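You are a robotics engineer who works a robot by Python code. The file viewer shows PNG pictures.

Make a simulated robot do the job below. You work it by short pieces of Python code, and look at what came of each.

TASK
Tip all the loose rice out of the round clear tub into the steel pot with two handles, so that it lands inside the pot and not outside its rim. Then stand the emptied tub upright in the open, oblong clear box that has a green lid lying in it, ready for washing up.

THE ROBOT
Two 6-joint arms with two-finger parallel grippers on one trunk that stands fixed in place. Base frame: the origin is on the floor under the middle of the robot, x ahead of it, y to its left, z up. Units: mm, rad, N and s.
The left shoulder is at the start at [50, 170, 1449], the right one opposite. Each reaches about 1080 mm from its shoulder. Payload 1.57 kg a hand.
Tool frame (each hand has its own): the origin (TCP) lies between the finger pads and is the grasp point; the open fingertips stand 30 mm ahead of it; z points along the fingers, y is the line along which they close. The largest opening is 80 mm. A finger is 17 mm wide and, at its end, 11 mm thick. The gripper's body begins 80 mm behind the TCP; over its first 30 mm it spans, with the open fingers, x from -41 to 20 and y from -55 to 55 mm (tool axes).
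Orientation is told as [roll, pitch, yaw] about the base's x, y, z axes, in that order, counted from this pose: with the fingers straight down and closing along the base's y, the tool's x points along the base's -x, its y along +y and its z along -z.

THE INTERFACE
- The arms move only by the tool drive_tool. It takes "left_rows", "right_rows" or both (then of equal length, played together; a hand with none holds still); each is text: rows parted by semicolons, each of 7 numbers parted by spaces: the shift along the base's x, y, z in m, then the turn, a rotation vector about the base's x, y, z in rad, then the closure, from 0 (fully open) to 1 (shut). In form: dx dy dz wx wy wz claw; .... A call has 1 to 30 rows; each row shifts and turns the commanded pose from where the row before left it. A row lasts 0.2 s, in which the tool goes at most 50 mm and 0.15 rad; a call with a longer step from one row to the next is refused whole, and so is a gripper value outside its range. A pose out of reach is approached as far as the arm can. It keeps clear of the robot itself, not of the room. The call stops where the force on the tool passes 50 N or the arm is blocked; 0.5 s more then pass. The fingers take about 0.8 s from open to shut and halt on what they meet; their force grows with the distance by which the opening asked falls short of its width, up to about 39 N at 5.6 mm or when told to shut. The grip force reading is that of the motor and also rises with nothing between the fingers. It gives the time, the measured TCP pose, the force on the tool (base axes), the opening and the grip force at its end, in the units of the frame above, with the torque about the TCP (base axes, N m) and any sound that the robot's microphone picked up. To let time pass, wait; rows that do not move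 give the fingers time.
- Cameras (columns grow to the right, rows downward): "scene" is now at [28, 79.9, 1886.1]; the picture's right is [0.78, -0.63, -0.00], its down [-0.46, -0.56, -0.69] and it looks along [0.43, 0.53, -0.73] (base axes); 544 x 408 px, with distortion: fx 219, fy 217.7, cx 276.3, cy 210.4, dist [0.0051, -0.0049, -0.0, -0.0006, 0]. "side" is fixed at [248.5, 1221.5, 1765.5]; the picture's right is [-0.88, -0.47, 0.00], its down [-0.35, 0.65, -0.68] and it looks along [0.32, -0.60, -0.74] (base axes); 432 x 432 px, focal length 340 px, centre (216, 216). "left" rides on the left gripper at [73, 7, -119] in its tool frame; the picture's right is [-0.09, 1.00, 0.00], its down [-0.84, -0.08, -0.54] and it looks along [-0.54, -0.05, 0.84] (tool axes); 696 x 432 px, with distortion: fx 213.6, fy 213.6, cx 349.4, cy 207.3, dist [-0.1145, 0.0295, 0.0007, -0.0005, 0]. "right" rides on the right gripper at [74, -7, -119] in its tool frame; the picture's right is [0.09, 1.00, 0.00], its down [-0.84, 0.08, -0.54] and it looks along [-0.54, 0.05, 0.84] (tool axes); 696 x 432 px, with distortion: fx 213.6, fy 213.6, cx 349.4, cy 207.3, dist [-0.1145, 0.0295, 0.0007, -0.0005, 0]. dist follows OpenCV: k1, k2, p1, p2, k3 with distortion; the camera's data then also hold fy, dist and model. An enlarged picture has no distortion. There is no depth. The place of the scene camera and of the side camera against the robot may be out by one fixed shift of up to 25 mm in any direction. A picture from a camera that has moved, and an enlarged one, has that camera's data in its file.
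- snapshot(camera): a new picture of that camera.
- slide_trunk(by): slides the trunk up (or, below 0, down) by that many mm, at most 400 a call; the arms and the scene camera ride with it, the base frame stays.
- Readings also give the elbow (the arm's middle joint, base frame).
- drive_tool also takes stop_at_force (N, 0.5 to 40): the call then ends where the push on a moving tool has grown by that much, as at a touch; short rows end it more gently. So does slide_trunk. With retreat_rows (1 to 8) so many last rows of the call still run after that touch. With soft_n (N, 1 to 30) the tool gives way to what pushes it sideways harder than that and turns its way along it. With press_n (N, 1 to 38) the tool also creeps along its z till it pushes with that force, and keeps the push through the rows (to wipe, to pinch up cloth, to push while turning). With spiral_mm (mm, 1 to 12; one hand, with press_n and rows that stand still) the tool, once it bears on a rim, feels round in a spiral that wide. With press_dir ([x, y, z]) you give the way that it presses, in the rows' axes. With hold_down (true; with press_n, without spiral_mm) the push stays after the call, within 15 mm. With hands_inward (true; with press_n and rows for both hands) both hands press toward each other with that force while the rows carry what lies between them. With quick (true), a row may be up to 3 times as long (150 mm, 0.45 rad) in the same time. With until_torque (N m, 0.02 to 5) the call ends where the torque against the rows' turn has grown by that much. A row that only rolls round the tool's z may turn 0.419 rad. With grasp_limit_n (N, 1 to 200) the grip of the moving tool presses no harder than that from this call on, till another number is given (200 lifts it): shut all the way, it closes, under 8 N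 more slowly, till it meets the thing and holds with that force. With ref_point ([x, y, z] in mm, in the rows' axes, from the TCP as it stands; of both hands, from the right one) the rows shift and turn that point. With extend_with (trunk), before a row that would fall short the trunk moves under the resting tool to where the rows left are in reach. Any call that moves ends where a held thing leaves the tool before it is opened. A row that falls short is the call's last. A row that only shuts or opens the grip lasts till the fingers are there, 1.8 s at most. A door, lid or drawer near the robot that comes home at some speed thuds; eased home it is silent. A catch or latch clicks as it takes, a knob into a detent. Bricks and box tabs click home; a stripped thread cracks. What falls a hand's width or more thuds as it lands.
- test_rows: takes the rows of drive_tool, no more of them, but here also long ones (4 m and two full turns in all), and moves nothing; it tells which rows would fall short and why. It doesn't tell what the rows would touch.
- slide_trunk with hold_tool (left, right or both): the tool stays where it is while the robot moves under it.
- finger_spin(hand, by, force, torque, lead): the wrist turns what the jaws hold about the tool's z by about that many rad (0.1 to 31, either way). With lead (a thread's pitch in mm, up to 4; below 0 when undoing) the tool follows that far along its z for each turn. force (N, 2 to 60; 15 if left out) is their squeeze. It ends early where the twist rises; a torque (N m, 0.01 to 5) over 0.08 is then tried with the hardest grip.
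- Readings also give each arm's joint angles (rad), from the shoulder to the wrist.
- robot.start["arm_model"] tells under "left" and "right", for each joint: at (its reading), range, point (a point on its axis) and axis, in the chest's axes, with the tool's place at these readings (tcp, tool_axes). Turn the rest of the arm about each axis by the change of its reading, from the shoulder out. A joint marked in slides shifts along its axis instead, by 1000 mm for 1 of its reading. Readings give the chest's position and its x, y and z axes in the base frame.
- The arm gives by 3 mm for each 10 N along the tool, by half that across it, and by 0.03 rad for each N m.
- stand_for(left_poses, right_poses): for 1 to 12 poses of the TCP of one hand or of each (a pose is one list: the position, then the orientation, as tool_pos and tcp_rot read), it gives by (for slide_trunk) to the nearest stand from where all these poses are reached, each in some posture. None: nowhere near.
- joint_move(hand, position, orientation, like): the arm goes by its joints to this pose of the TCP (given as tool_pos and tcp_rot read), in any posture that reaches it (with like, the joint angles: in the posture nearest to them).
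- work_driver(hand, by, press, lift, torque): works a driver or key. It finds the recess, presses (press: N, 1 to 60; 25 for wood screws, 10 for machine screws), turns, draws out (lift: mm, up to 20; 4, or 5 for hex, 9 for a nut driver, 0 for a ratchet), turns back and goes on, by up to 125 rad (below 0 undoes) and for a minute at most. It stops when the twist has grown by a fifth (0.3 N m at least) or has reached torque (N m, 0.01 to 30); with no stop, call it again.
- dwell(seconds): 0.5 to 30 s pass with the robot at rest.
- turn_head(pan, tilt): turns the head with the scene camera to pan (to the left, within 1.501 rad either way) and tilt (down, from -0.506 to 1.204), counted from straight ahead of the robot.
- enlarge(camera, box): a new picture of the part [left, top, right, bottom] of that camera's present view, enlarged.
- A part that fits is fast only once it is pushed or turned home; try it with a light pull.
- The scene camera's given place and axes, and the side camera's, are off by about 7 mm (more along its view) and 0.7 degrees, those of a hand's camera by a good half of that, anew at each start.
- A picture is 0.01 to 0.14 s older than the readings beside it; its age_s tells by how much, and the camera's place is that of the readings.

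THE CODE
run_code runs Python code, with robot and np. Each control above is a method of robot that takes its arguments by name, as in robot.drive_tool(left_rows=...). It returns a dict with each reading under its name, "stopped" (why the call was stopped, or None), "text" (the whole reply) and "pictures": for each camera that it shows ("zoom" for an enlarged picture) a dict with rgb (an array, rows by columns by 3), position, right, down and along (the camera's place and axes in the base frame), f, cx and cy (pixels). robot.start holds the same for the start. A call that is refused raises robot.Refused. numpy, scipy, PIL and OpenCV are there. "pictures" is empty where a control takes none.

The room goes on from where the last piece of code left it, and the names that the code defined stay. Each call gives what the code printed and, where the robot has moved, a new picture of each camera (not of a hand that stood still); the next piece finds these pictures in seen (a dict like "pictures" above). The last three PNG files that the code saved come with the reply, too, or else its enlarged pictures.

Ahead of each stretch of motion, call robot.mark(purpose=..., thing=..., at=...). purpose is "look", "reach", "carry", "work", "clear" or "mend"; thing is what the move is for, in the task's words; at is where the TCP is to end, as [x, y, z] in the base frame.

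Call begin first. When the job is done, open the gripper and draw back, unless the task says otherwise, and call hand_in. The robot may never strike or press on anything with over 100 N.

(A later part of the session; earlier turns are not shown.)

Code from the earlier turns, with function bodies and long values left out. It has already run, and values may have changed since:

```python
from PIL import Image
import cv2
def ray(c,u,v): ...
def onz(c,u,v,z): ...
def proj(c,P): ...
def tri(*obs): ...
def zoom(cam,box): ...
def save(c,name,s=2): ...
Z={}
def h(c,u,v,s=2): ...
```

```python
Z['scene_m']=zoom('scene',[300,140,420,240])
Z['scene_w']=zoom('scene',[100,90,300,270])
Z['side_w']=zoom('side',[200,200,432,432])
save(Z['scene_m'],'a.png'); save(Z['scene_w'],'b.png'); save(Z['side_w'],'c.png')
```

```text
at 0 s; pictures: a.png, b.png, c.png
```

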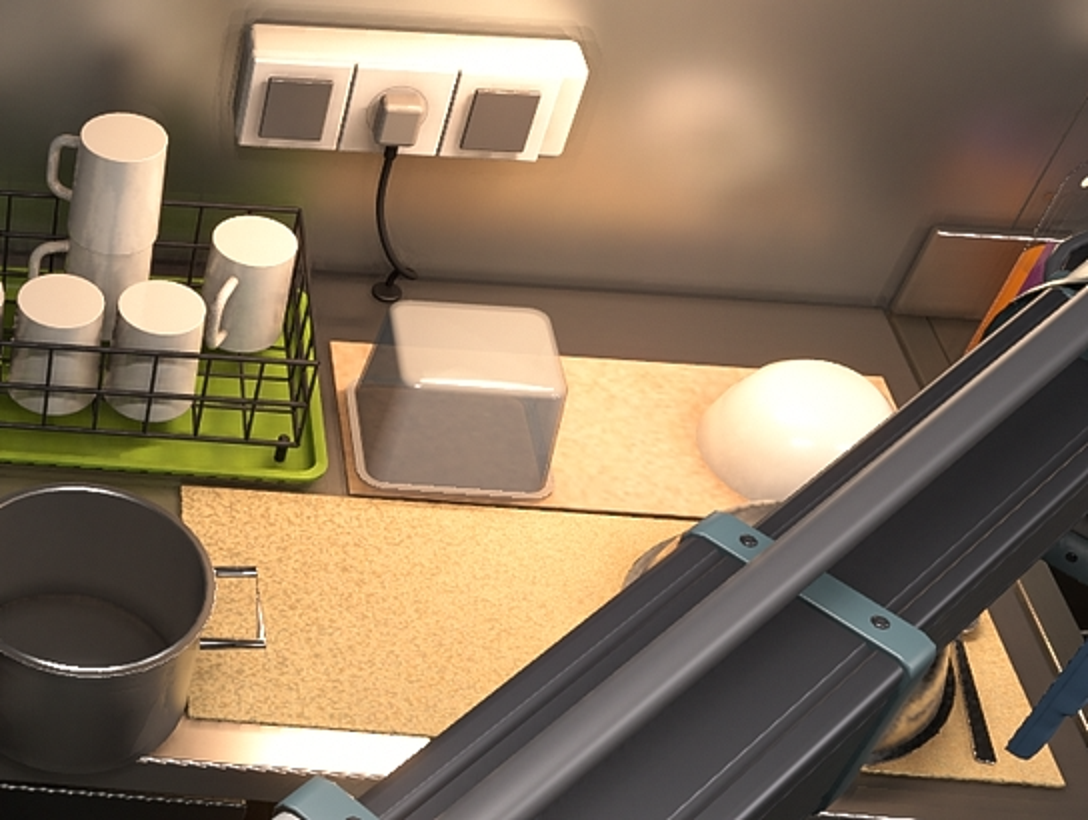

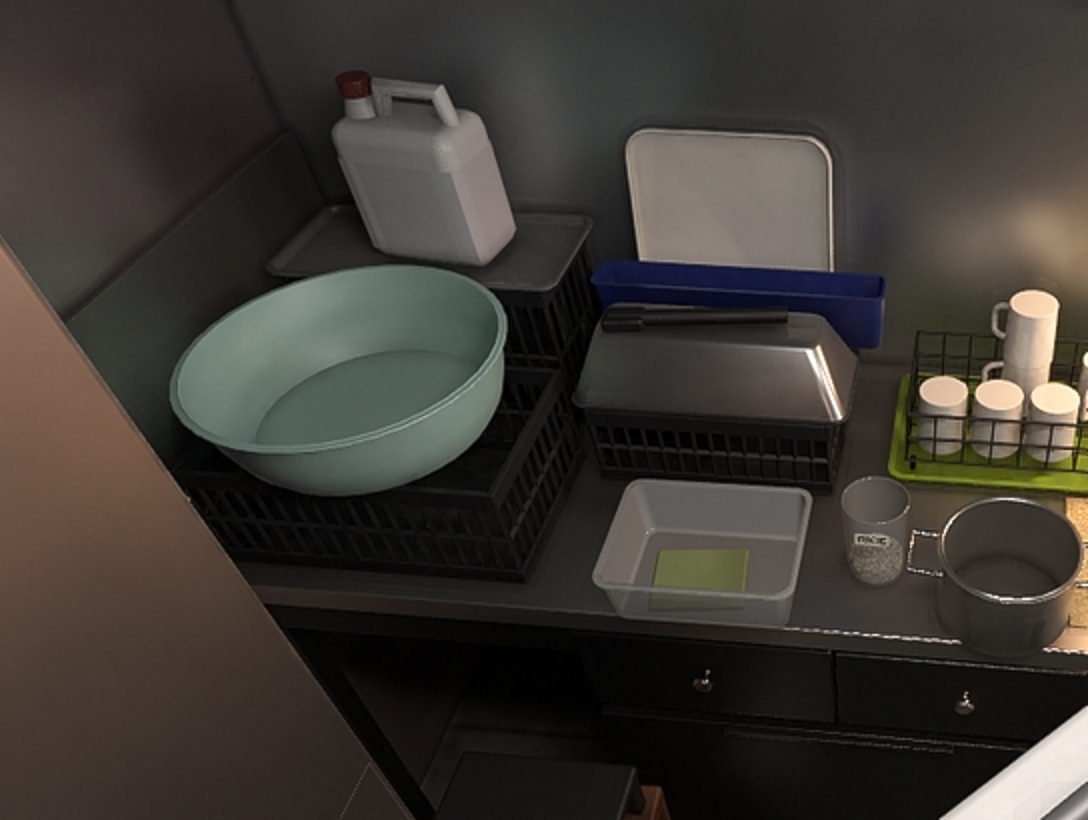

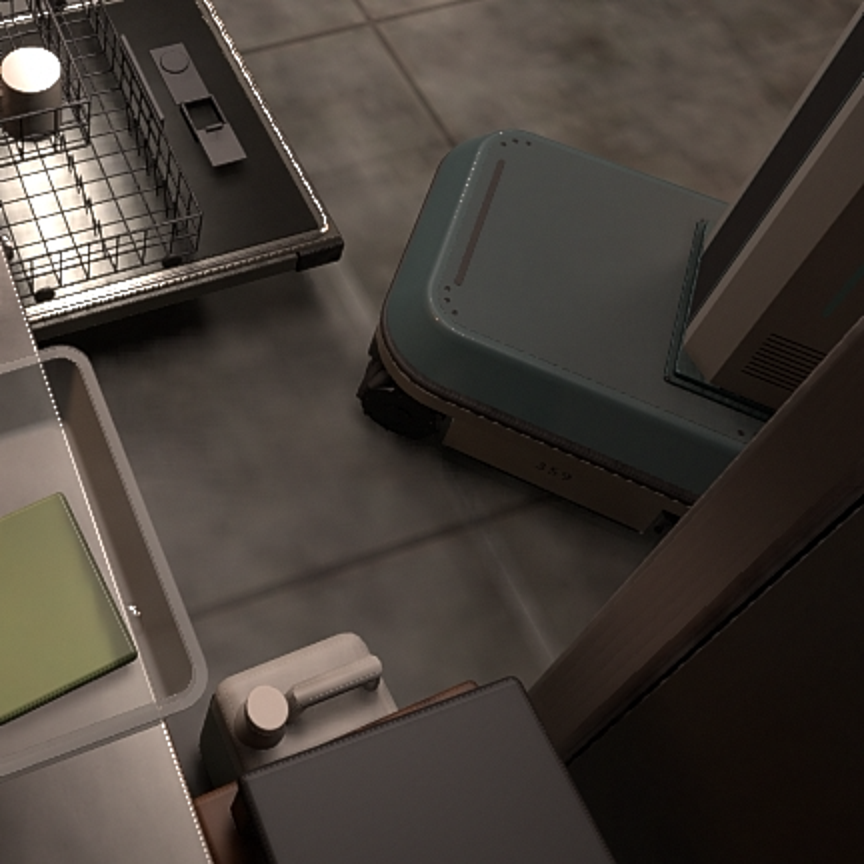

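```python
from scipy.optimize import least_squares
from scipy.spatial.transform import Rotation as Rot
L={
'M1':[('left_0',304,485),('left_1',793,83),('right_0',910,102),('scene_t',901,622),('scene_m',188,715)],
'M2':[('left_0',530,841),('left_1',961,345),('right_0',920,399),('scene_t',890,235),('scene_m',181,486),('side_m',403,693)],
'M3':[('left_1',132,690),('side_m',624,103),('scene_m',1065,785),('scene_g',453,704)],
'H2n':[('left_0',383,570),('left_1',853,143),('right_0',1061,189),('scene_t',1026,499),('side_a',386,99),('side_m',769,466)],
'H2f':[('left_0',467,690),('left_1',914,233),('right_0',1058,288),('scene_t',1012,378),('side_a',262,128),('side_m',662,491)],
'H1f':[('scene_t',436,339),('side_t',474,218)],
'H1n':[('scene_t',418,453),('side_t',754,152)],
'RK':[('right_0',962,604),('side_m',296,482),('scene_m',318,361)],
'MUG':[('right_0',1058,708),('left_1',1153,623),('scene_m',255,241)],
'DM':[('left_1',334,91),('side_a',606,238)],
'L1':[('scene_c',170,416),('side_b',390,680)],
'L2':[('scene_c',338,416),('side_b',286,405)],
'L3':[('scene_c',330,517),('side_b',501,311)],
'L4':[('scene_c',153,520),('side_b',622,568)],
}
pl=np.array(robot.start['left_tool_pos']); pr=np.array(robot.start['right_tool_pos'])
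KN=[('side_g',198.5,781.5,pl+[0,45.5,-30]),('side_g',312.5,683.5,pl+[0,-45.5,-30]),('side_g',577.5,447.5,pr+[0,45.5,-30]),('side_g',660,375.5,pr+[0,-45.5,-30]),
('scene_g',403.5,671,pl+[-8.5,-45.5,-30]),('scene_r',343,598,pr+[-8.5,45.5,-30])]
cams=['scene','side','left','right']
def corr(c,name,x):
    i=cams.index(name); t=x[6*i:6*i+3]; R=Rot.from_rotvec(x[6*i+3:6*i+6]).as_matrix()
    d=dict(c); d['position']=np.array(c['position'])+t
    for k in ('right','down','along'): d[k]=R@np.array(c[k])
    return d
names=list(L)
def res(x,verbose=False):
    r=[]; P={n:x[27+3*i:30+3*i] for i,n in enumerate(names)}
    C={k:corr(Z[k],k.split('_')[0],x) for k in Z}
    for n in names:
        for k,u,v in L[n]:
            e=(proj(C[k],P[n])[0]+0.5)*2-0.5-[u,v]; r+=list(e/(2.5 if n[0]!='L' else 4))
            if verbose: print(n,k,e)
    for k,u,v,p in KN:
        e=(proj(C[k],p)[0]+0.5)*2-0.5-[u,v]; r+=list(e/4)
        if verbose: print('kn',k,e)
    s=x[24:27]
    r+=list(s/14)
    r+=list((x[0:3]-s)/5)+list((x[6:9]-s)/5)+list(x[3:6]/0.008)+list(x[9:12]/0.008)
    for i in (2,3): r+=list(x[6*i:6*i+3]/2.5)+list(x[6*i+3:6*i+6]/0.005)
    for g in (['M1','M2','M3'],['H2n','H2f','H1f','H1n'],['L1','L2','L3','L4']):
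        zs=np.array([P[n][2] for n in g]); r+=list((zs-zs.mean())/1.0)
    return np.array(r)
x0=np.concatenate([np.zeros(27)]+[tri(*[h(*o) for o in L[n]])[0] for n in names])
sol=least_squares(res,x0,x_scale=np.array(([1]*3+[.001]*3)*4+[1]*(len(x0)-24)))
X=sol.x; res(X,True); print(sol.cost)
for i,n in enumerate(cams): print(n,X[6*i:6*i+3],np.degrees(X[6*i+3:6*i+6]).round(2).tolist())
for i,n in enumerate(names): print(n,X[27+3*i:30+3*i])
```

```text
M1 left_0 [0.2 0.4]
M1 left_1 [ 0.6 -1.2]
M1 right_0 [0.7 1.1]
M1 scene_t [ 0.8 -0.5]
M1 scene_m [0.6 2.2]
M2 left_0 [0.1 0.5]
M2 left_1 [0.2 0.9]
M2 right_0 [-0.4 -0.3]
M2 scene_t [-0.3  1.3]
M2 scene_m [ 0.4 -0.2]
M2 side_m [0.2 1.5]
M3 left_1 [-1.5 -1.8]
M3 side_m [0.6 0.6]
M3 scene_m [ 0.2 -0.8]
M3 scene_g [ 0.4 -1.9]
H2n left_0 [-0.  -2.2]
H2n left_1 [-0.9 -0. ]
H2n right_0 [-1.2 -2.4]
H2n scene_t [ 0.1 -1.7]
H2n side_a [-2.4 -0.1]
H2n side_m [-1.3 -1.4]
H2f left_0 [-0.  -0.2]
H2f left_1 [0.4 0.4]
H2f right_0 [-0.1 -0.4]
H2f scene_t [-0.1  0.1]
H2f side_a [0.2 0. ]
H2f side_m [-0.6 -0.9]
H1f scene_t [ 0.8 -2.5]
H1f side_t [1.1 0.1]
H1n scene_t [1.1 0.2]
H1n side_t [0.2 0.8]
RK right_0 [-0.3  1.6]
RK side_m [-0.3 -1.2]
RK scene_m [-2.6  2.3]
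MUG right_0 [0.3 1. ]
MUG left_1 [-0.4  0.6]
MUG scene_m [-1.1  1.5]
DM left_1 [0.8 1.5]
DM side_a [1.6 0.3]
L1 scene_c [ 2.7 -0.8]
L1 side_b [1.1 1.1]
L2 scene_c [-1.2 -2.3]
L2 side_b [ 0.6 -1. ]
L3 scene_c [-3.2  2.1]
L3 side_b [-1.9 -1.5]
L4 scene_c [0.1 2. ]
L4 side_b [-0.8  0.4]
kn side_g [ 0.  -0.9]
kn side_g [ 0.2 -3.4]
kn side_g [-0.2  2.7]
kn side_g [0.7 1.1]
kn scene_g [ 1.1 -0. ]
kn scene_r [-1.5  2.6]
18.208172446204102
scene [ 12.   -9.  -24.6] [-0.19, -0.14, -0.37]
side [  5.   -7.5 -14.8] [0.04, 0.27, -0.41]
left [-4.3 -0.1 -0.4] [0.2, 0.42, -0.06]
right [ 0.8 -1.8 -1.3] [-0.23, -0.22, -0.28]
M1 [759.1 560.1 824. ]
M2 [935.3 735.8 824.9]
M3 [1203.7  117.   824.3]
H2n [781.  527.5 921.4]
H2f [828.6 578.3 920.9]
H1f [650.8 756.7 920.5]
H1n [599.4 707.9 921.4]
RK [1022.3  692.5  939.9]
MUG [1096.9  827.1  947.1]
DM [747.5 331.1 628.1]
L1 [ 401.3 1018.9  837.1]
L2 [499.6 941.1 836.9]
L3 [435.  857.7 837.1]
L4 [335.8 935.  837.2]
at 0 s; pictures: none, as the robot has not moved
```

```python
C={k:corr(Z[k],k.split('_')[0],X) for k in Z}
def P2(k,P): return (proj(C[k],P)+0.5)*2-0.5
def O2(k,u,v,z): return onz(C[k],(u+.5)/2-.5,(v+.5)/2-.5,z)
def T2(*obs): return tri(*[(C[k],(u+.5)/2-.5,(v+.5)/2-.5) for k,u,v in obs])
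def fitc(obs,x0,fixz=None):
    def f(x):
        z=x[2] if fixz is None else fixz
        return [np.linalg.norm(O2(k,u,v,z)[:2]-x[:2])-x[3] for k in obs for u,v in obs[k]]+([] if fixz is None else [x[2]-fixz])
    s=least_squares(f,x0); print(s.x,np.abs(s.fun).max()); return s.x
tub=fitc({'side_t':[(217,365),(300,228),(420,187),(500,197),(580,250),(613,340),(600,400),(560,452),(330,508),(260,470),(228,420)],
'scene_t':[(217,248),(235,205),(280,180),(325,173),(380,188),(415,220),(423,250),(405,288),(370,308),(325,316),(270,307),(232,283)]},[630,810,950,42])
pot=fitc({'side_a':[(184,280),(225,188),(300,137),(380,123),(470,140),(535,190),(556,250),(530,315),(460,372),(350,397),(260,378),(205,335)],
'scene_t':[(504,385),(540,295),(620,247),(710,232),(820,255),(900,308),(946,400),(915,485),(830,540),(730,556),(620,533),(540,475)],
'left_0':[(552,470),(570,350),(640,215),(740,90),(700,625),(900,566),(1100,410),(1250,215),(1310,50)]},[715,640,935,92])
def circ(c,r,z,n=60): 
    t=np.linspace(0,2*np.pi,n); return np.stack([c[0]+r*np.cos(t),c[1]+r*np.sin(t),np.full(n,z)],1)
def overlay(c,curves,name,s=2):
    im=cv2.resize(np.array(c['rgb'],dtype=np.uint8),None,fx=s,fy=s,interpolation=cv2.INTER_CUBIC)
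    for cu in curves:
        p=(proj(c,cu)+0.5)*s-0.5
        for q in p:
            if np.all(np.abs(q)<1e4): cv2.circle(im,(int(round(q[0])),int(round(q[1]))),1,(0,255,0),-1)
    Image.fromarray(im).save(name)
tb=fitc({'side_t':[(350,727),(400,752),(460,758),(540,738),(600,690),(626,630)],'scene_t':[(240,455),(270,488),(320,502),(370,490),(400,460)]},[630,810,822,36])
cs=[circ(tub,tub[3],tub[2]),circ(pot,pot[3],pot[2]),circ(tub,tb[3],822)]
overlay(C['side_t'],cs,'a.png'); overlay(C['scene_t'],cs,'b.png')
```

```text
[628.3 810.5 950.8  45.5] 0.8358100180330155
[713.7 642.4 940.3  94.5] 2.2098535630739917
[628.4 809.5 824.4  39.5] 1.3619777289764272
at 0 s; pictures: a.png, b.png
```

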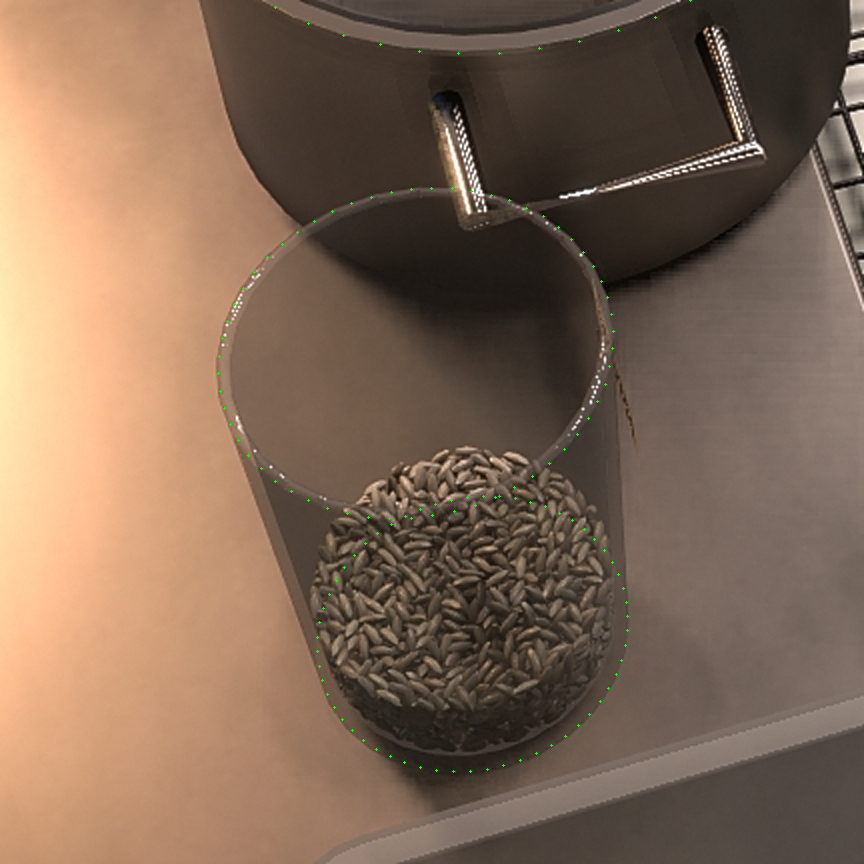

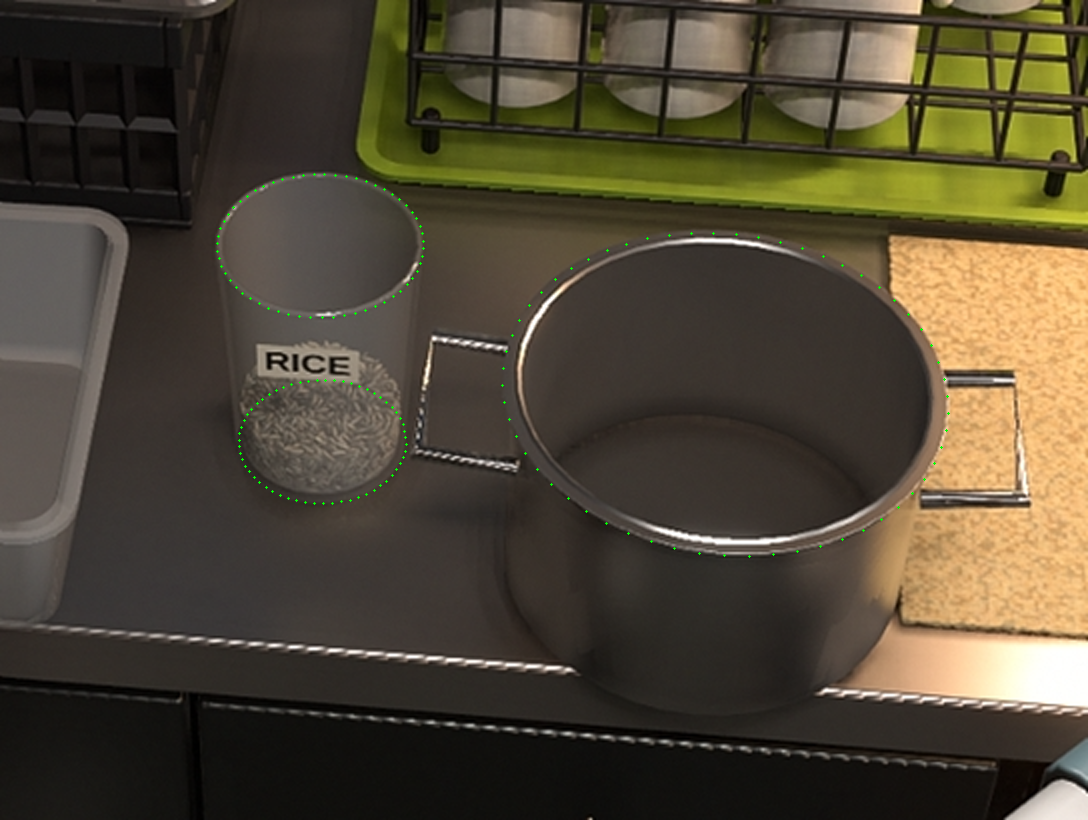

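```python
Z['scene_b']=zoom('scene',[206,190,266,235]); C['scene_b']=corr(Z['scene_b'],'scene',X)
Z['side_b1']=zoom('side',[145,285,255,365]); C['side_b1']=corr(Z['side_b1'],'side',X)
Z['side_b2']=zoom('side',[160,335,262,425]); C['side_b2']=corr(Z['side_b2'],'side',X)
save(Z['scene_b'],'a.png'); save(Z['side_b1'],'b.png'); save(Z['side_b2'],'c.png')
```

```text
at 0 s; pictures: a.png, b.png, c.png
```

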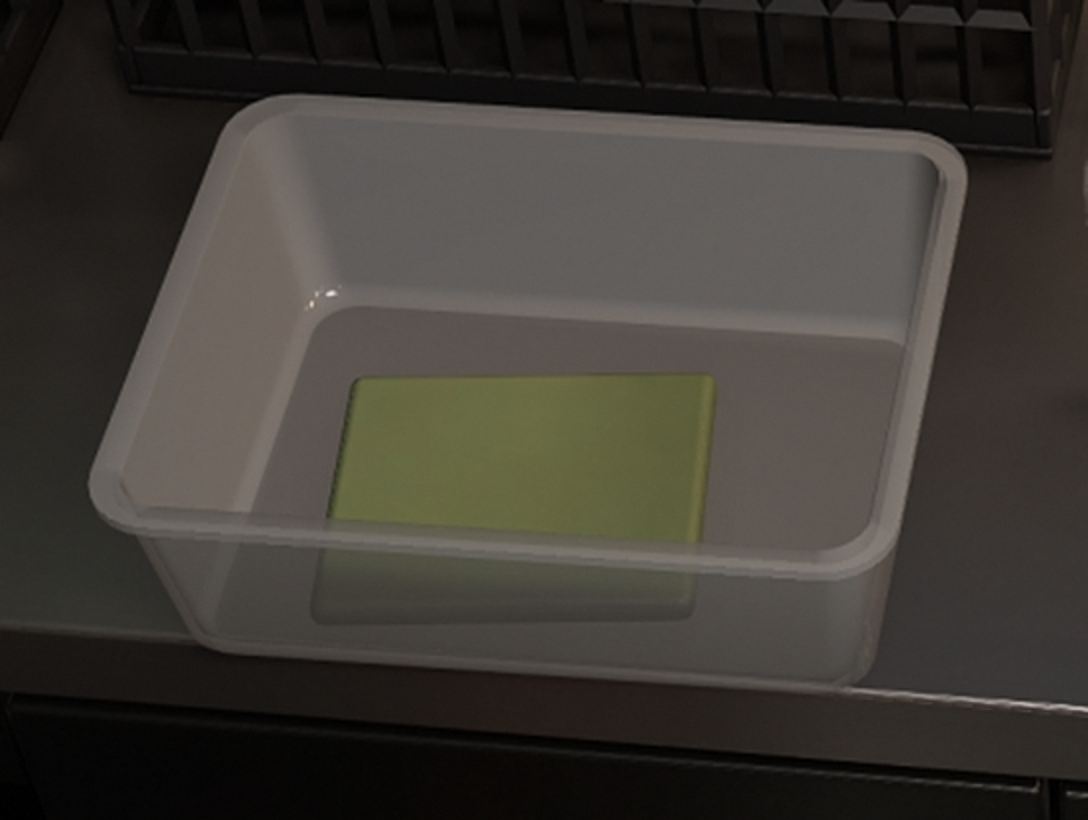

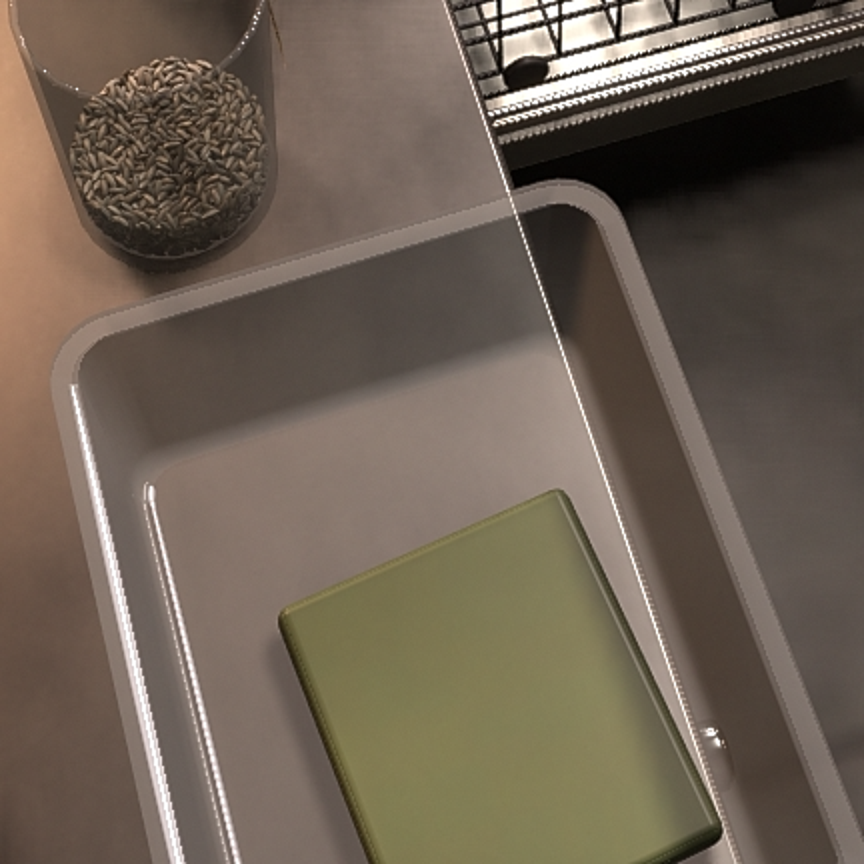

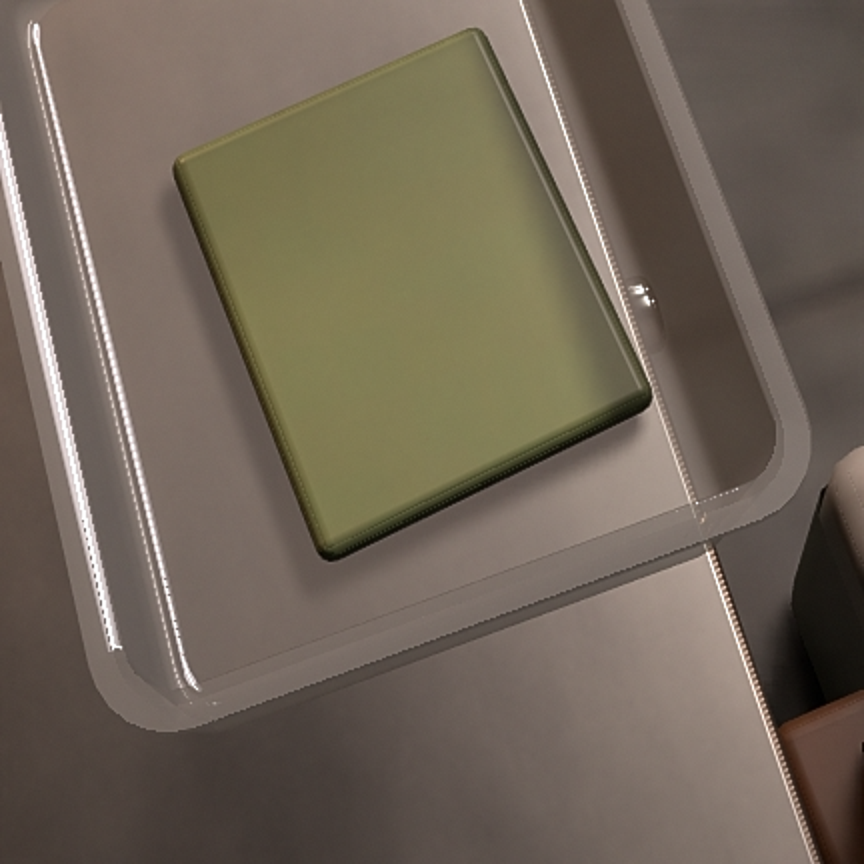

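```python
def ortho(c,z,ctr,half=170,s=2.5,ang=-np.pi/4):
    n=int(2*half*s); g=(np.arange(n)+.5)/s-half
    e1=np.array([np.cos(ang),np.sin(ang),0]); e2=np.array([-np.sin(ang),np.cos(ang),0])
    A,B=np.meshgrid(g,-g)
    P=np.array([ctr[0],ctr[1],z])+A[...,None]*e1+B[...,None]*e2
    p=proj(c,P.reshape(-1,3)).reshape(n,n,2).astype(np.float32)
    im=cv2.remap(np.array(c['rgb'],dtype=np.uint8),p[...,0],p[...,1],cv2.INTER_CUBIC)
    for t in range(-half+half%50,half,50):
        k=int((t+half)*s); im[:,k]=(im[:,k]*0.6+[0,100,100]).clip(0,255); im[k]=(im[k]*0.6+[0,100,100]).clip(0,255)
    return im
ctr=(430,925)
# rim height from line fits
def rimfit():
    obs={'scene_b':{'b':[(400,98),(800,123)],'f':[(250,541),(700,571)],'l':[(200,190),(110,425)],'r':[(958,230),(910,480)]},
    'side_b':{'b':[(130,300),(215,690)],'f':[(575,175),(700,490)],'l':[(350,786),(650,676)],'r':[(200,161),(440,90)]}}
    def f(x):
        e1=np.array([np.cos(x[3]),np.sin(x[3])]); e2=np.array([-e1[1],e1[0]]); r=[]
        for k in obs:
            for sd,pts in obs[k].items():
                for u,v in pts:
                    d=O2(k,u,v,x[2])[:2]-x[:2]
                    r.append({'b':d@e2-x[5],'f':d@e2+x[5],'l':d@e1+x[4],'r':d@e1-x[4]}[sd])
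        return r
    s=least_squares(f,[430,925,910,-.78,130,95]); print(s.x,s.x[3]*57.3,s.fun); return s.x
box=rimfit()
Image.fromarray(ortho(C['side_b'],825,box[:2],ang=box[3])).save('a.png')
Image.fromarray(ortho(C['scene_b'],825,box[:2],ang=box[3])).save('b.png')
Image.fromarray(ortho(C['side_b'],837,box[:2],ang=box[3])).save('c.png')
```

```text
[437.9 936.  906.8  -0.8 131.8 102.4] -44.03673566315116 [ 1.5  0.7 -1.  -1.4  0.   0.1 -0.3 -0.2 -1.1 -1.1  1.7  0.7 -0.  -0.1
  0.1  0.3]
at 0 s; pictures: a.png, b.png, c.png
```

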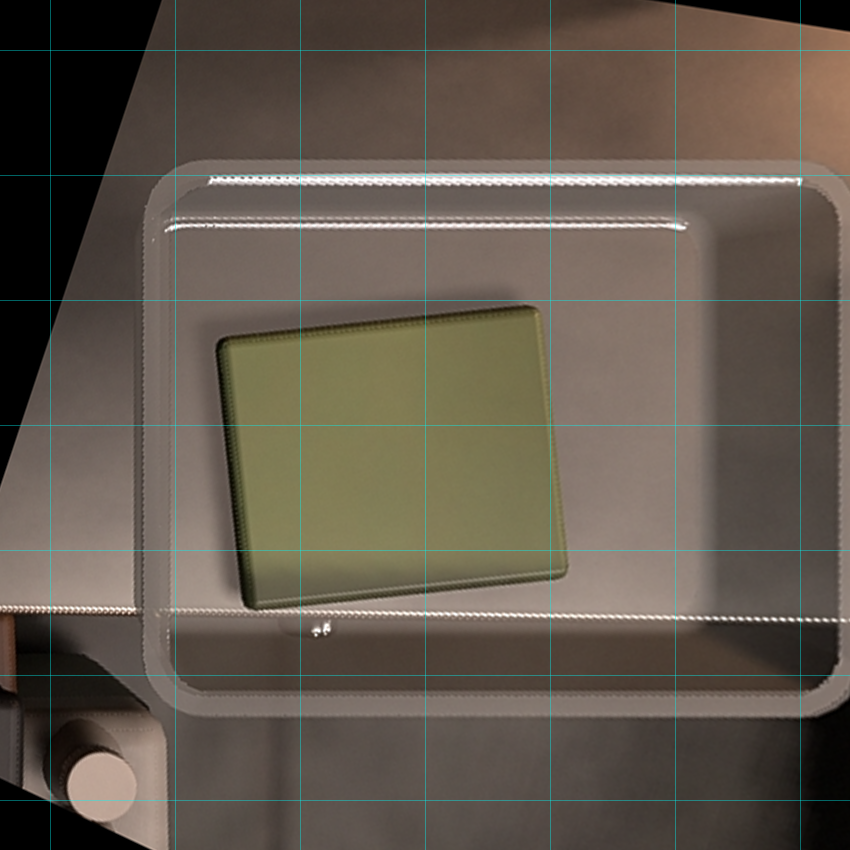

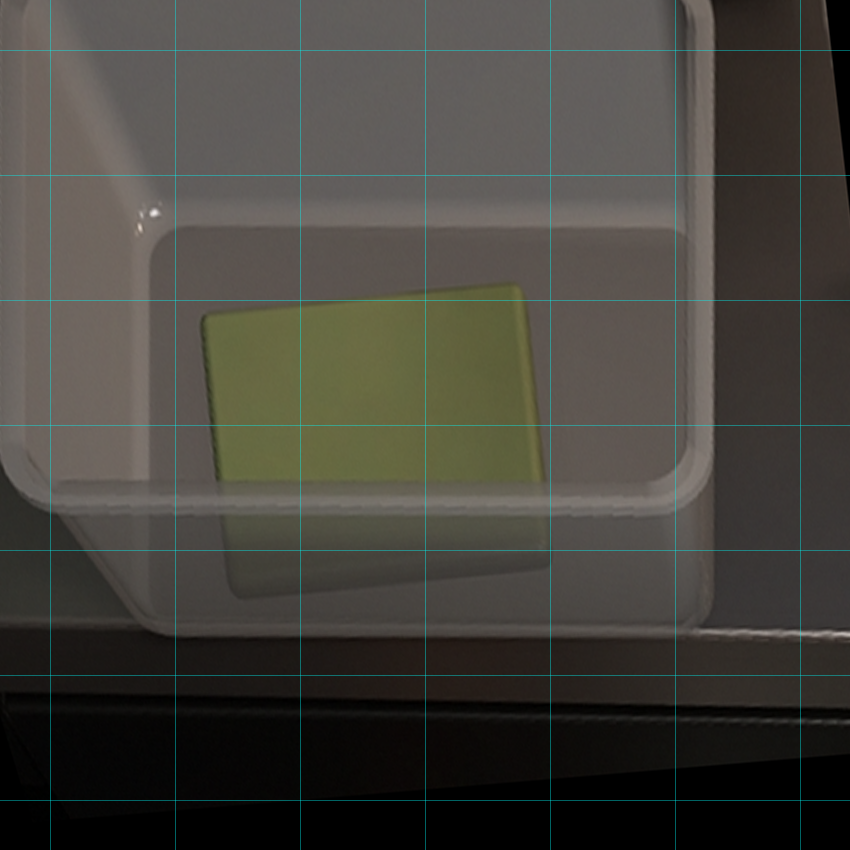

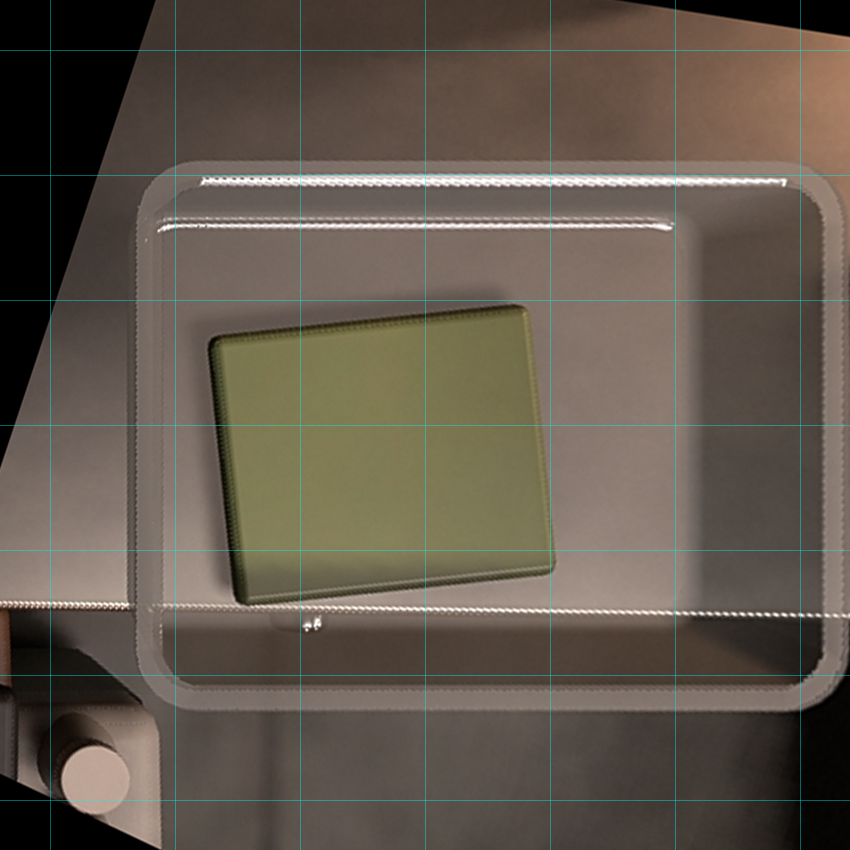

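```python
print(robot.test_rows(left_rows="0 0 -0.04 0 0 0 0;"*5)['text'])
print('---')
print(robot.test_rows(left_rows="0 0 -0.04 0 0 0 0;"*5,right_rows="0 0 -0.04 0 0 0 0;"*5)['text'])
print('---')
print(robot.test_rows(left_rows="-0.02 0.08 0 0 0 0.1 0;"*8)['text'])
print('---')
r=robot.stand_for(left_poses=[[597,841,940,0,0,0.8]]); print(r)
print([m for m in dir(robot) if not m.startswith('_')])
```

```text
left hand would fall short: row 1, 2, 3, 4, 5 (row 1: the arm can't take that pose from this posture; short by 40.0 mm and 0.0 rad; the last pose is in reach with the trunk moved by -200.0 mm; with extend_with the robot looks for a place from which the rows are in reach)
---
left hand would fall short: row 1, 2, 3, 4, 5 (row 1: the arm can't take that pose from this posture; short by 40.0 mm and 0.0 rad; the last pose is in reach with the trunk moved by -200.0 mm; with extend_with the robot looks for a place from which the rows are in reach)
right hand would fall short: row 1, 2, 3, 4, 5 (row 1: the arm can't take that pose from this posture; short by 40.0 mm and 0.0 rad; the last pose is in reach with the trunk moved by -200.0 mm; with extend_with the robot looks for a place from which the rows are in reach)
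---
every row is in reach
---
{'stopped': None, 'text': 'by: None', 'by': None, 'pictures': {}}
['Refused', 'start']
at 0 s; pictures: scene, side
```

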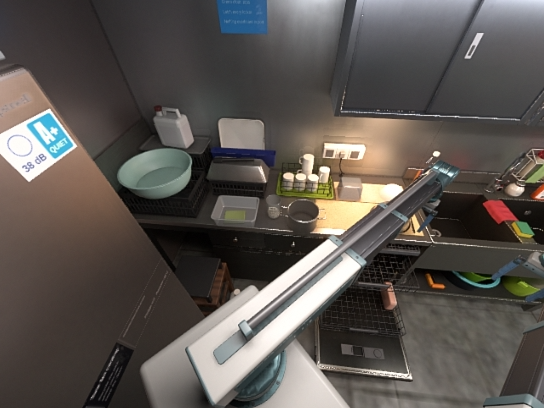

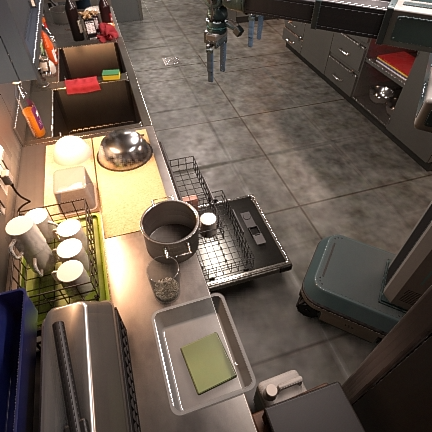

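```python
for dz in (-0.001,-0.002,-0.004,-0.008,-0.015,-0.025,0.01):
    print(dz,robot.test_rows(left_rows=f"0 0 {dz} 0 0 0 0")['text'])
print('--- roll about x with TCP fixed')
print(robot.test_rows(left_rows="0 0 0 0.1 0 0 0;"*8)['text'])
print('--- roll about the wrist')
def rows_txt(rs): return "; ".join(" ".join(f"{v:.5f}" for v in r) for r in rs)
rs=[];p0=np.array([0,0,-220.])
for i in range(1,23):
    p=Rot.from_rotvec([0.1*i,0,0]).apply([0,0,-220.]); rs.append(list((p-p0)/1000)+[0.1,0,0,0]); p0=p
print(robot.test_rows(left_rows=rows_txt(rs))['text'])
for z in (927.7,930,940,947.7,950,977.7):
    print(z,robot.stand_for(left_poses=[[597,841,z,0,0,0.8]])['text'])
```

```text
-0.001 every row is in reach
-0.002 every row is in reach
-0.004 left hand would fall short: row 1 (row 1: the arm can't take that pose from this posture; short by 4.0 mm and 0.0 rad; no clear posture reaches the last pose from here; with extend_with the robot looks for a place from which the rows are in reach)
-0.008 left hand would fall short: row 1 (row 1: the arm can't take that pose from this posture; short by 8.0 mm and 0.0 rad; no clear posture reaches the last pose from here; with extend_with the robot looks for a place from which the rows are in reach)
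-0.015 left hand would fall short: row 1 (row 1: the arm can't take that pose from this posture; short by 15.0 mm and 0.0 rad; no clear posture reaches the last pose from here; with extend_with the robot looks for a place from which the rows are in reach)
-0.025 left hand would fall short: row 1 (row 1: the arm can't take that pose from this posture; short by 25.0 mm and 0.0 rad; no clear posture reaches the last pose from here; with extend_with the robot looks for a place from which the rows are in reach)
0.01 left hand would fall short: row 1 (row 1: the arm can't take that pose from this posture; short by 10.0 mm and 0.0 rad; no clear posture reaches the last pose from here; with extend_with the robot looks for a place from which the rows are in reach)
--- roll about x with TCP fixed
left hand would fall short: row 2, 3, 4, 5, 6, 7, 8 (row 2: the arm can't take that pose from this posture; short by 2.0 mm and 0.052 rad; no clear posture reaches the last pose from here; with extend_with the robot looks for a place from which the rows are in reach)
--- roll about the wrist
every row is in reach
927.7 by: None
930 by: None
940 by: None
947.7 by: None
950 by: None
977.7 by: None
at 0 s; pictures: scene, side
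```

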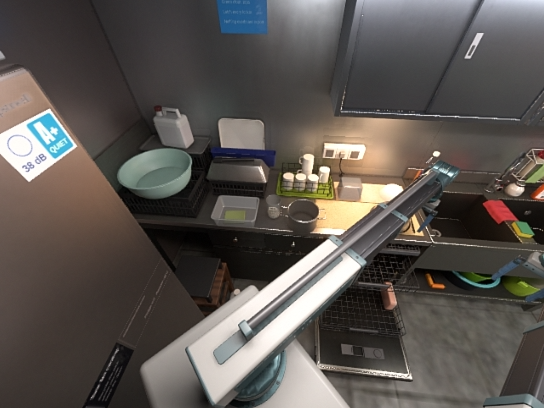

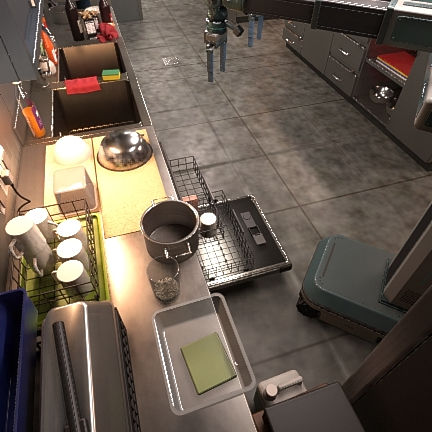

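```python
S={k:corr(v,k,X) for k,v in robot.start['pictures'].items()}
def vplane(c,u,v):
    o,d=ray(c,u,v); return o[:2],d[:2]/np.linalg.norm(d[:2])
def isect(a,b):
    t=np.linalg.solve(np.stack([a[1],-b[1]],1),b[0]-a[0]); return a[0]+t[0]*a[1]
for p in [(25,68),(120,196),(200,308)]:
    o,d=vplane(S['scene'],*p); print('fridge az',np.degrees(np.arctan2(d[1],d[0])))
for p in [(432,277),(335,383)]:
    q=isect(vplane(S['scene'],120,196),vplane(S['side'],*p)); print('fridge edge',q,'az from shoulder',np.degrees(np.arctan2(q[1]-170,q[0]-50)))
for z in (1000,1050,1100): print('basin',O2('scene_w',505,335,z),O2('scene_w',440,410,z))
print('crate foot',O2('scene_w',525,580,821),O2('scene_w',602,478,821),O2('scene_w',833,492,821))
for z in (1400,1450,1500): print('cabinet',onz(S['scene'],335,112,z),onz(S['scene'],540,122,z))
for z in (950,700,600): print('right hand at z',z,proj(S['right'],[793,-170,z]),proj(S['side'],[793,-170,z]))
Z['side_d']=zoom('side',[160,130,300,300]); C['side_d']=corr(Z['side_d'],'side',X)
overlay(C['side_d'],[np.array([[793,-170,z] for z in range(200,900,10)])],'a.png')
overlay(S['right'],[np.array([[793,-170,z] for z in range(200,1200,10)]),circ((793,-170),100,680)],'b.png')
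```

```text
fridge az 95.32476459242889
fridge az 94.70632503667449
fridge az 94.4426419932694
fridge edge [ -2.2 583.4] az from shoulder 97.19826736855285
fridge edge [  0.2 553.6] az from shoulder 97.39113638507101
basin [ 389.5 1397.  1000. ] [ 244.6 1286.7 1000. ]
basin [ 369.2 1320.1 1050. ] [ 232.7 1216.1 1050. ]
basin [ 348.9 1243.1 1100. ] [ 220.8 1145.5 1100. ]
crate foot [ 231.  1100.6  821. ] [ 415.1 1221.1  821. ] [672.2 971.  821. ]
cabinet [ 980.8  749.  1400. ] [1661.1   60.8 1400. ]
cabinet [ 878.9  675.5 1450. ] [1485.5   61.9 1450. ]
cabinet [ 777.  602. 1500.] [1309.9   63.  1500. ]
right hand at z 950 [[350.9 120.3]] [[250.   98.3]]
right hand at z 700 [[350.8 103.7]] [[246.3 143. ]]
right hand at z 600 [[350.8 100. ]] [[245.  158.3]]
at 0 s; pictures: a.png, b.png
```

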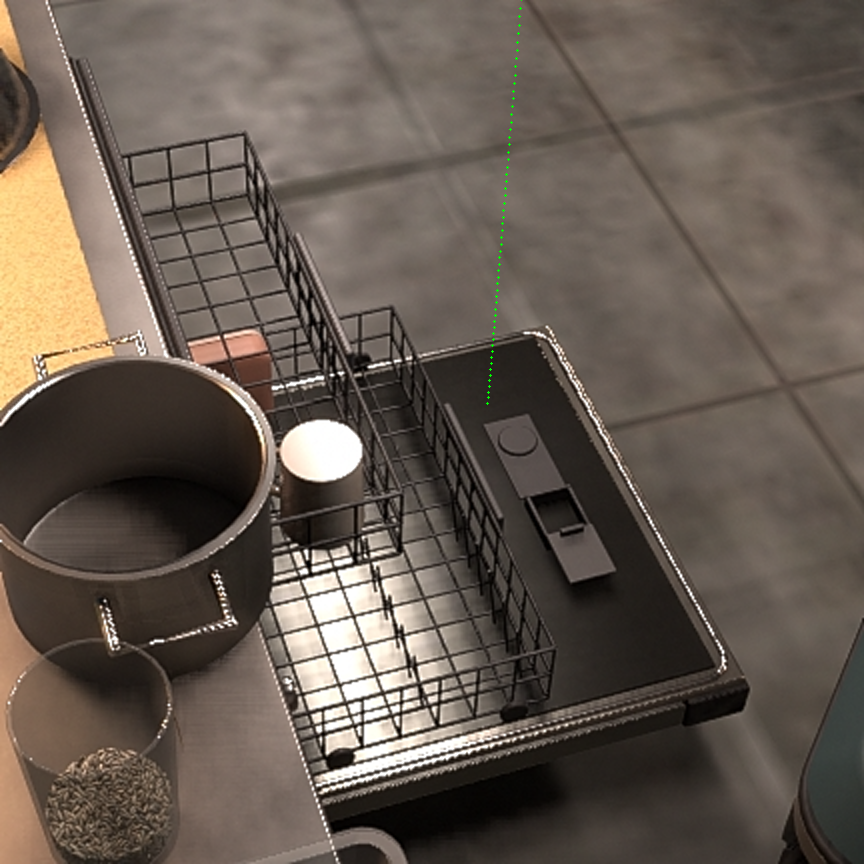

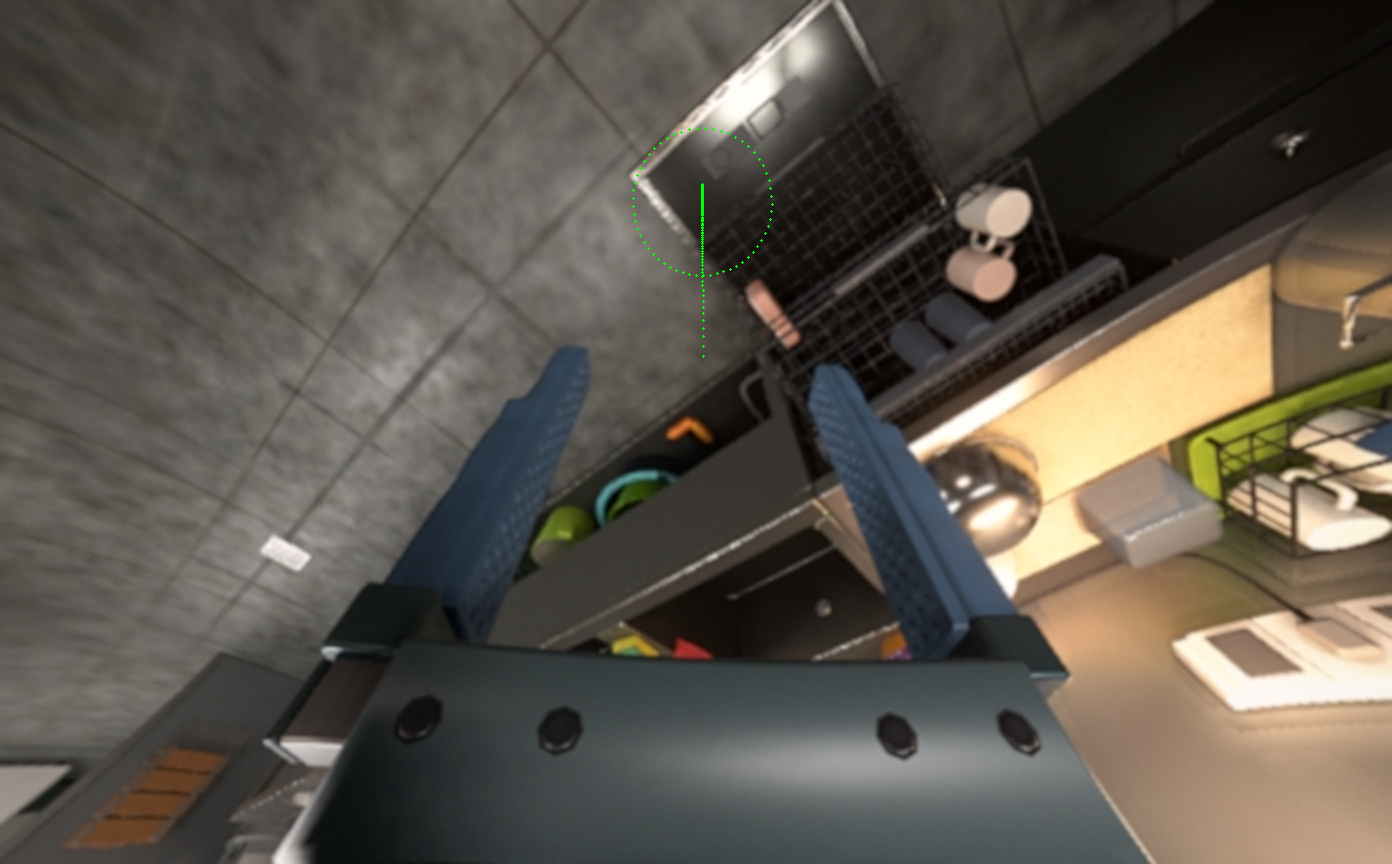

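```python
R0=np.diag([-1.,1,-1]); SH=np.array([50.,170.])
def Rof(rpy): return Rot.from_euler('xyz',rpy).as_matrix()@R0
def pose(r): return np.array(r['left_tool_pos'],float),Rof(r['left_tcp_rot'])
def wrist(p,R): return p-220*R[:,2]
def Rz(a): return Rot.from_rotvec([0,0,a]).as_matrix()
def Rtool(yaw,roll): return Rot.from_euler('xyz',[roll,0,yaw]).as_matrix()@R0
def mkrows(poses,claws):
    rs=[]
    for (p0,Ra),(p1,Rb),c in zip(poses[:-1],poses[1:],claws):
        rs.append(list((p1-p0)/1000)+list(Rot.from_matrix(Rb@Ra.T).as_rotvec())+[c])
    rs=np.array(rs); print('rows',len(rs),'max step',np.linalg.norm(rs[:,:3],axis=1).max().round(4)*1000,'max turn',float(np.linalg.norm(rs[:,3:6],axis=1).max().round(3)))
    return rows_txt(rs)
def ease(n,ramp=3):
    w=np.minimum(1,np.minimum(np.arange(n)+.7,n-np.arange(n)-.3)/ramp); return np.r_[0,np.cumsum(w)/w.sum()]
def polar(w): d=w[:2]-SH; return np.hypot(*d),np.arctan2(d[1],d[0])
def show(r):
    print({k:(np.round(r[k],3).tolist() if not isinstance(r[k],(str,type(None))) else r[k]) for k in r if k in('stopped','clock','chest position') or k.startswith('left_') or 'sound' in k})
TAPER=np.radians(2.7); YAW=np.radians(48); DEPTH=20
rad=np.array([-np.sin(YAW),np.cos(YAW),0])
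Pg=np.array([tub[0],tub[1],tub[2]-DEPTH])+rad*(45.5-1.2-DEPTH*np.tan(TAPER))
Rg=Rtool(YAW,-TAPER); print(Pg,Rg[:,2]@rad*100,polar(wrist(Pg,Rg)))
def swing(p,R,yaw0,roll0,Pt,yaw1,roll1,n):
    w0=wrist(p,R); w1=wrist(np.array(Pt),Rtool(yaw1,roll1)); (r0,a0),(r1,a1)=polar(w0),polar(w1); out=[]
    for s in ease(n):
        r=r0+(r1-r0)*s; a=a0+(a1-a0)*s; Rs=Rtool(yaw0+(yaw1-yaw0)*s,roll0+(roll1-roll0)*s)
        out.append((np.array([SH[0]+r*np.cos(a),SH[1]+r*np.sin(a),w0[2]])+220*Rs[:,2],Rs))
    return out
p,R=pose(robot.start)
ps=swing(p,R,0.001,0,Pg,YAW,-TAPER,19)
txt=mkrows(ps,np.minimum(0.55,np.linspace(0.05,0.8,19)))
t=robot.test_rows(left_rows=txt)['text']; print(t)
if t.startswith('every'):
    robot.mark(purpose='reach',thing='round clear tub',at=[float(v) for v in Pg])
    r=robot.slide_trunk(by=-205); print(r['text'])
    if not r['stopped']:
        r=robot.drive_tool(left_rows=txt); print(r['text'])
```

```text
[596.1 839.6 930.8] -4.710645070964266 (np.float64(864.5911347229186), np.float64(0.8985746660702985))
rows 19 max step 46.5 max turn 0.051
every row is in reach
clock: 2.8
left_tool_pos: [793.0, 170.4, 1022.5]
left_tcp_rot: [0.0, 0.002, 0.001]
left_force: [0.4, -0.2, 0.3]
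left_moment: [0.02, -0.01, 0.02]
left_gripper_width: 80.0
left_grip_force: 0.0
left_joint angles: [0.0, 0.0, 0.157, 0.185, 0.0, -1.571, 0.0]
left_elbow: [692.6, 170.4, 1242.8]
right_tool_pos: [794.1, -170.1, 1022.3]
right_tcp_rot: [-0.001, 0.002, 0.001]
right_force: [-0.3, 0.3, 0.6]
right_moment: [-0.01, -0.02, 0.0]
right_gripper_width: 80.1
right_grip_force: 0.1
right_joint angles: [0.0, 0.0, 0.148, 0.194, 0.0, -1.571, 0.0]
right_elbow: [688.7, -170.1, 1243.9]
trunk travel left (down, up): [-749.0, 221.0]
chest position: [2.1, -0.6, 1243.8]
chest axes: [[1.0, 0.0, -0.0017], [0.0, 1.0, 0.0], [0.0017, 0.0, 1.0]]
head pan, tilt: [0.89, 0.813]
clock: 7.0
left_tool_pos: [596.9, 840.0, 1021.8]
left_tcp_rot: [-0.047, -0.001, 0.831]
left_force: [-0.3, 0.3, -0.1]
left_moment: [0.01, -0.02, -0.03]
left_gripper_width: 36.1
left_grip_force: 0.0
left_joint angles: [0.899, 0.0, 0.227, 0.237, 0.047, -1.573, -0.068]
left_elbow: [526.3, 768.2, 1246.5]
right_tool_pos: [793.8, -168.1, 1022.3]
right_tcp_rot: [-0.003, 0.002, 0.001]
right_force: [0.3, 1.0, -0.3]
right_moment: [0.02, -0.03, 0.05]
right_gripper_width: 80.1
right_grip_force: 0.2
right_joint angles: [0.0, 0.0, 0.148, 0.194, 0.0, -1.571, 0.0]
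right_elbow: [688.7, -170.1, 1243.9]
left joints allow a turn about the tool's z of: [2.793, -2.967]
trunk travel left (down, up): [-749.0, 221.0]
chest position: [1.9, 1.1, 1242.8]
chest axes: [[1.0, -0.0001, -0.0015], [0.0001, 1.0, -0.0011], [0.0015, 0.0011, 1.0]]
head pan, tilt: [0.89, 0.813]
at 7 s; pictures: scene, right, left, side
```

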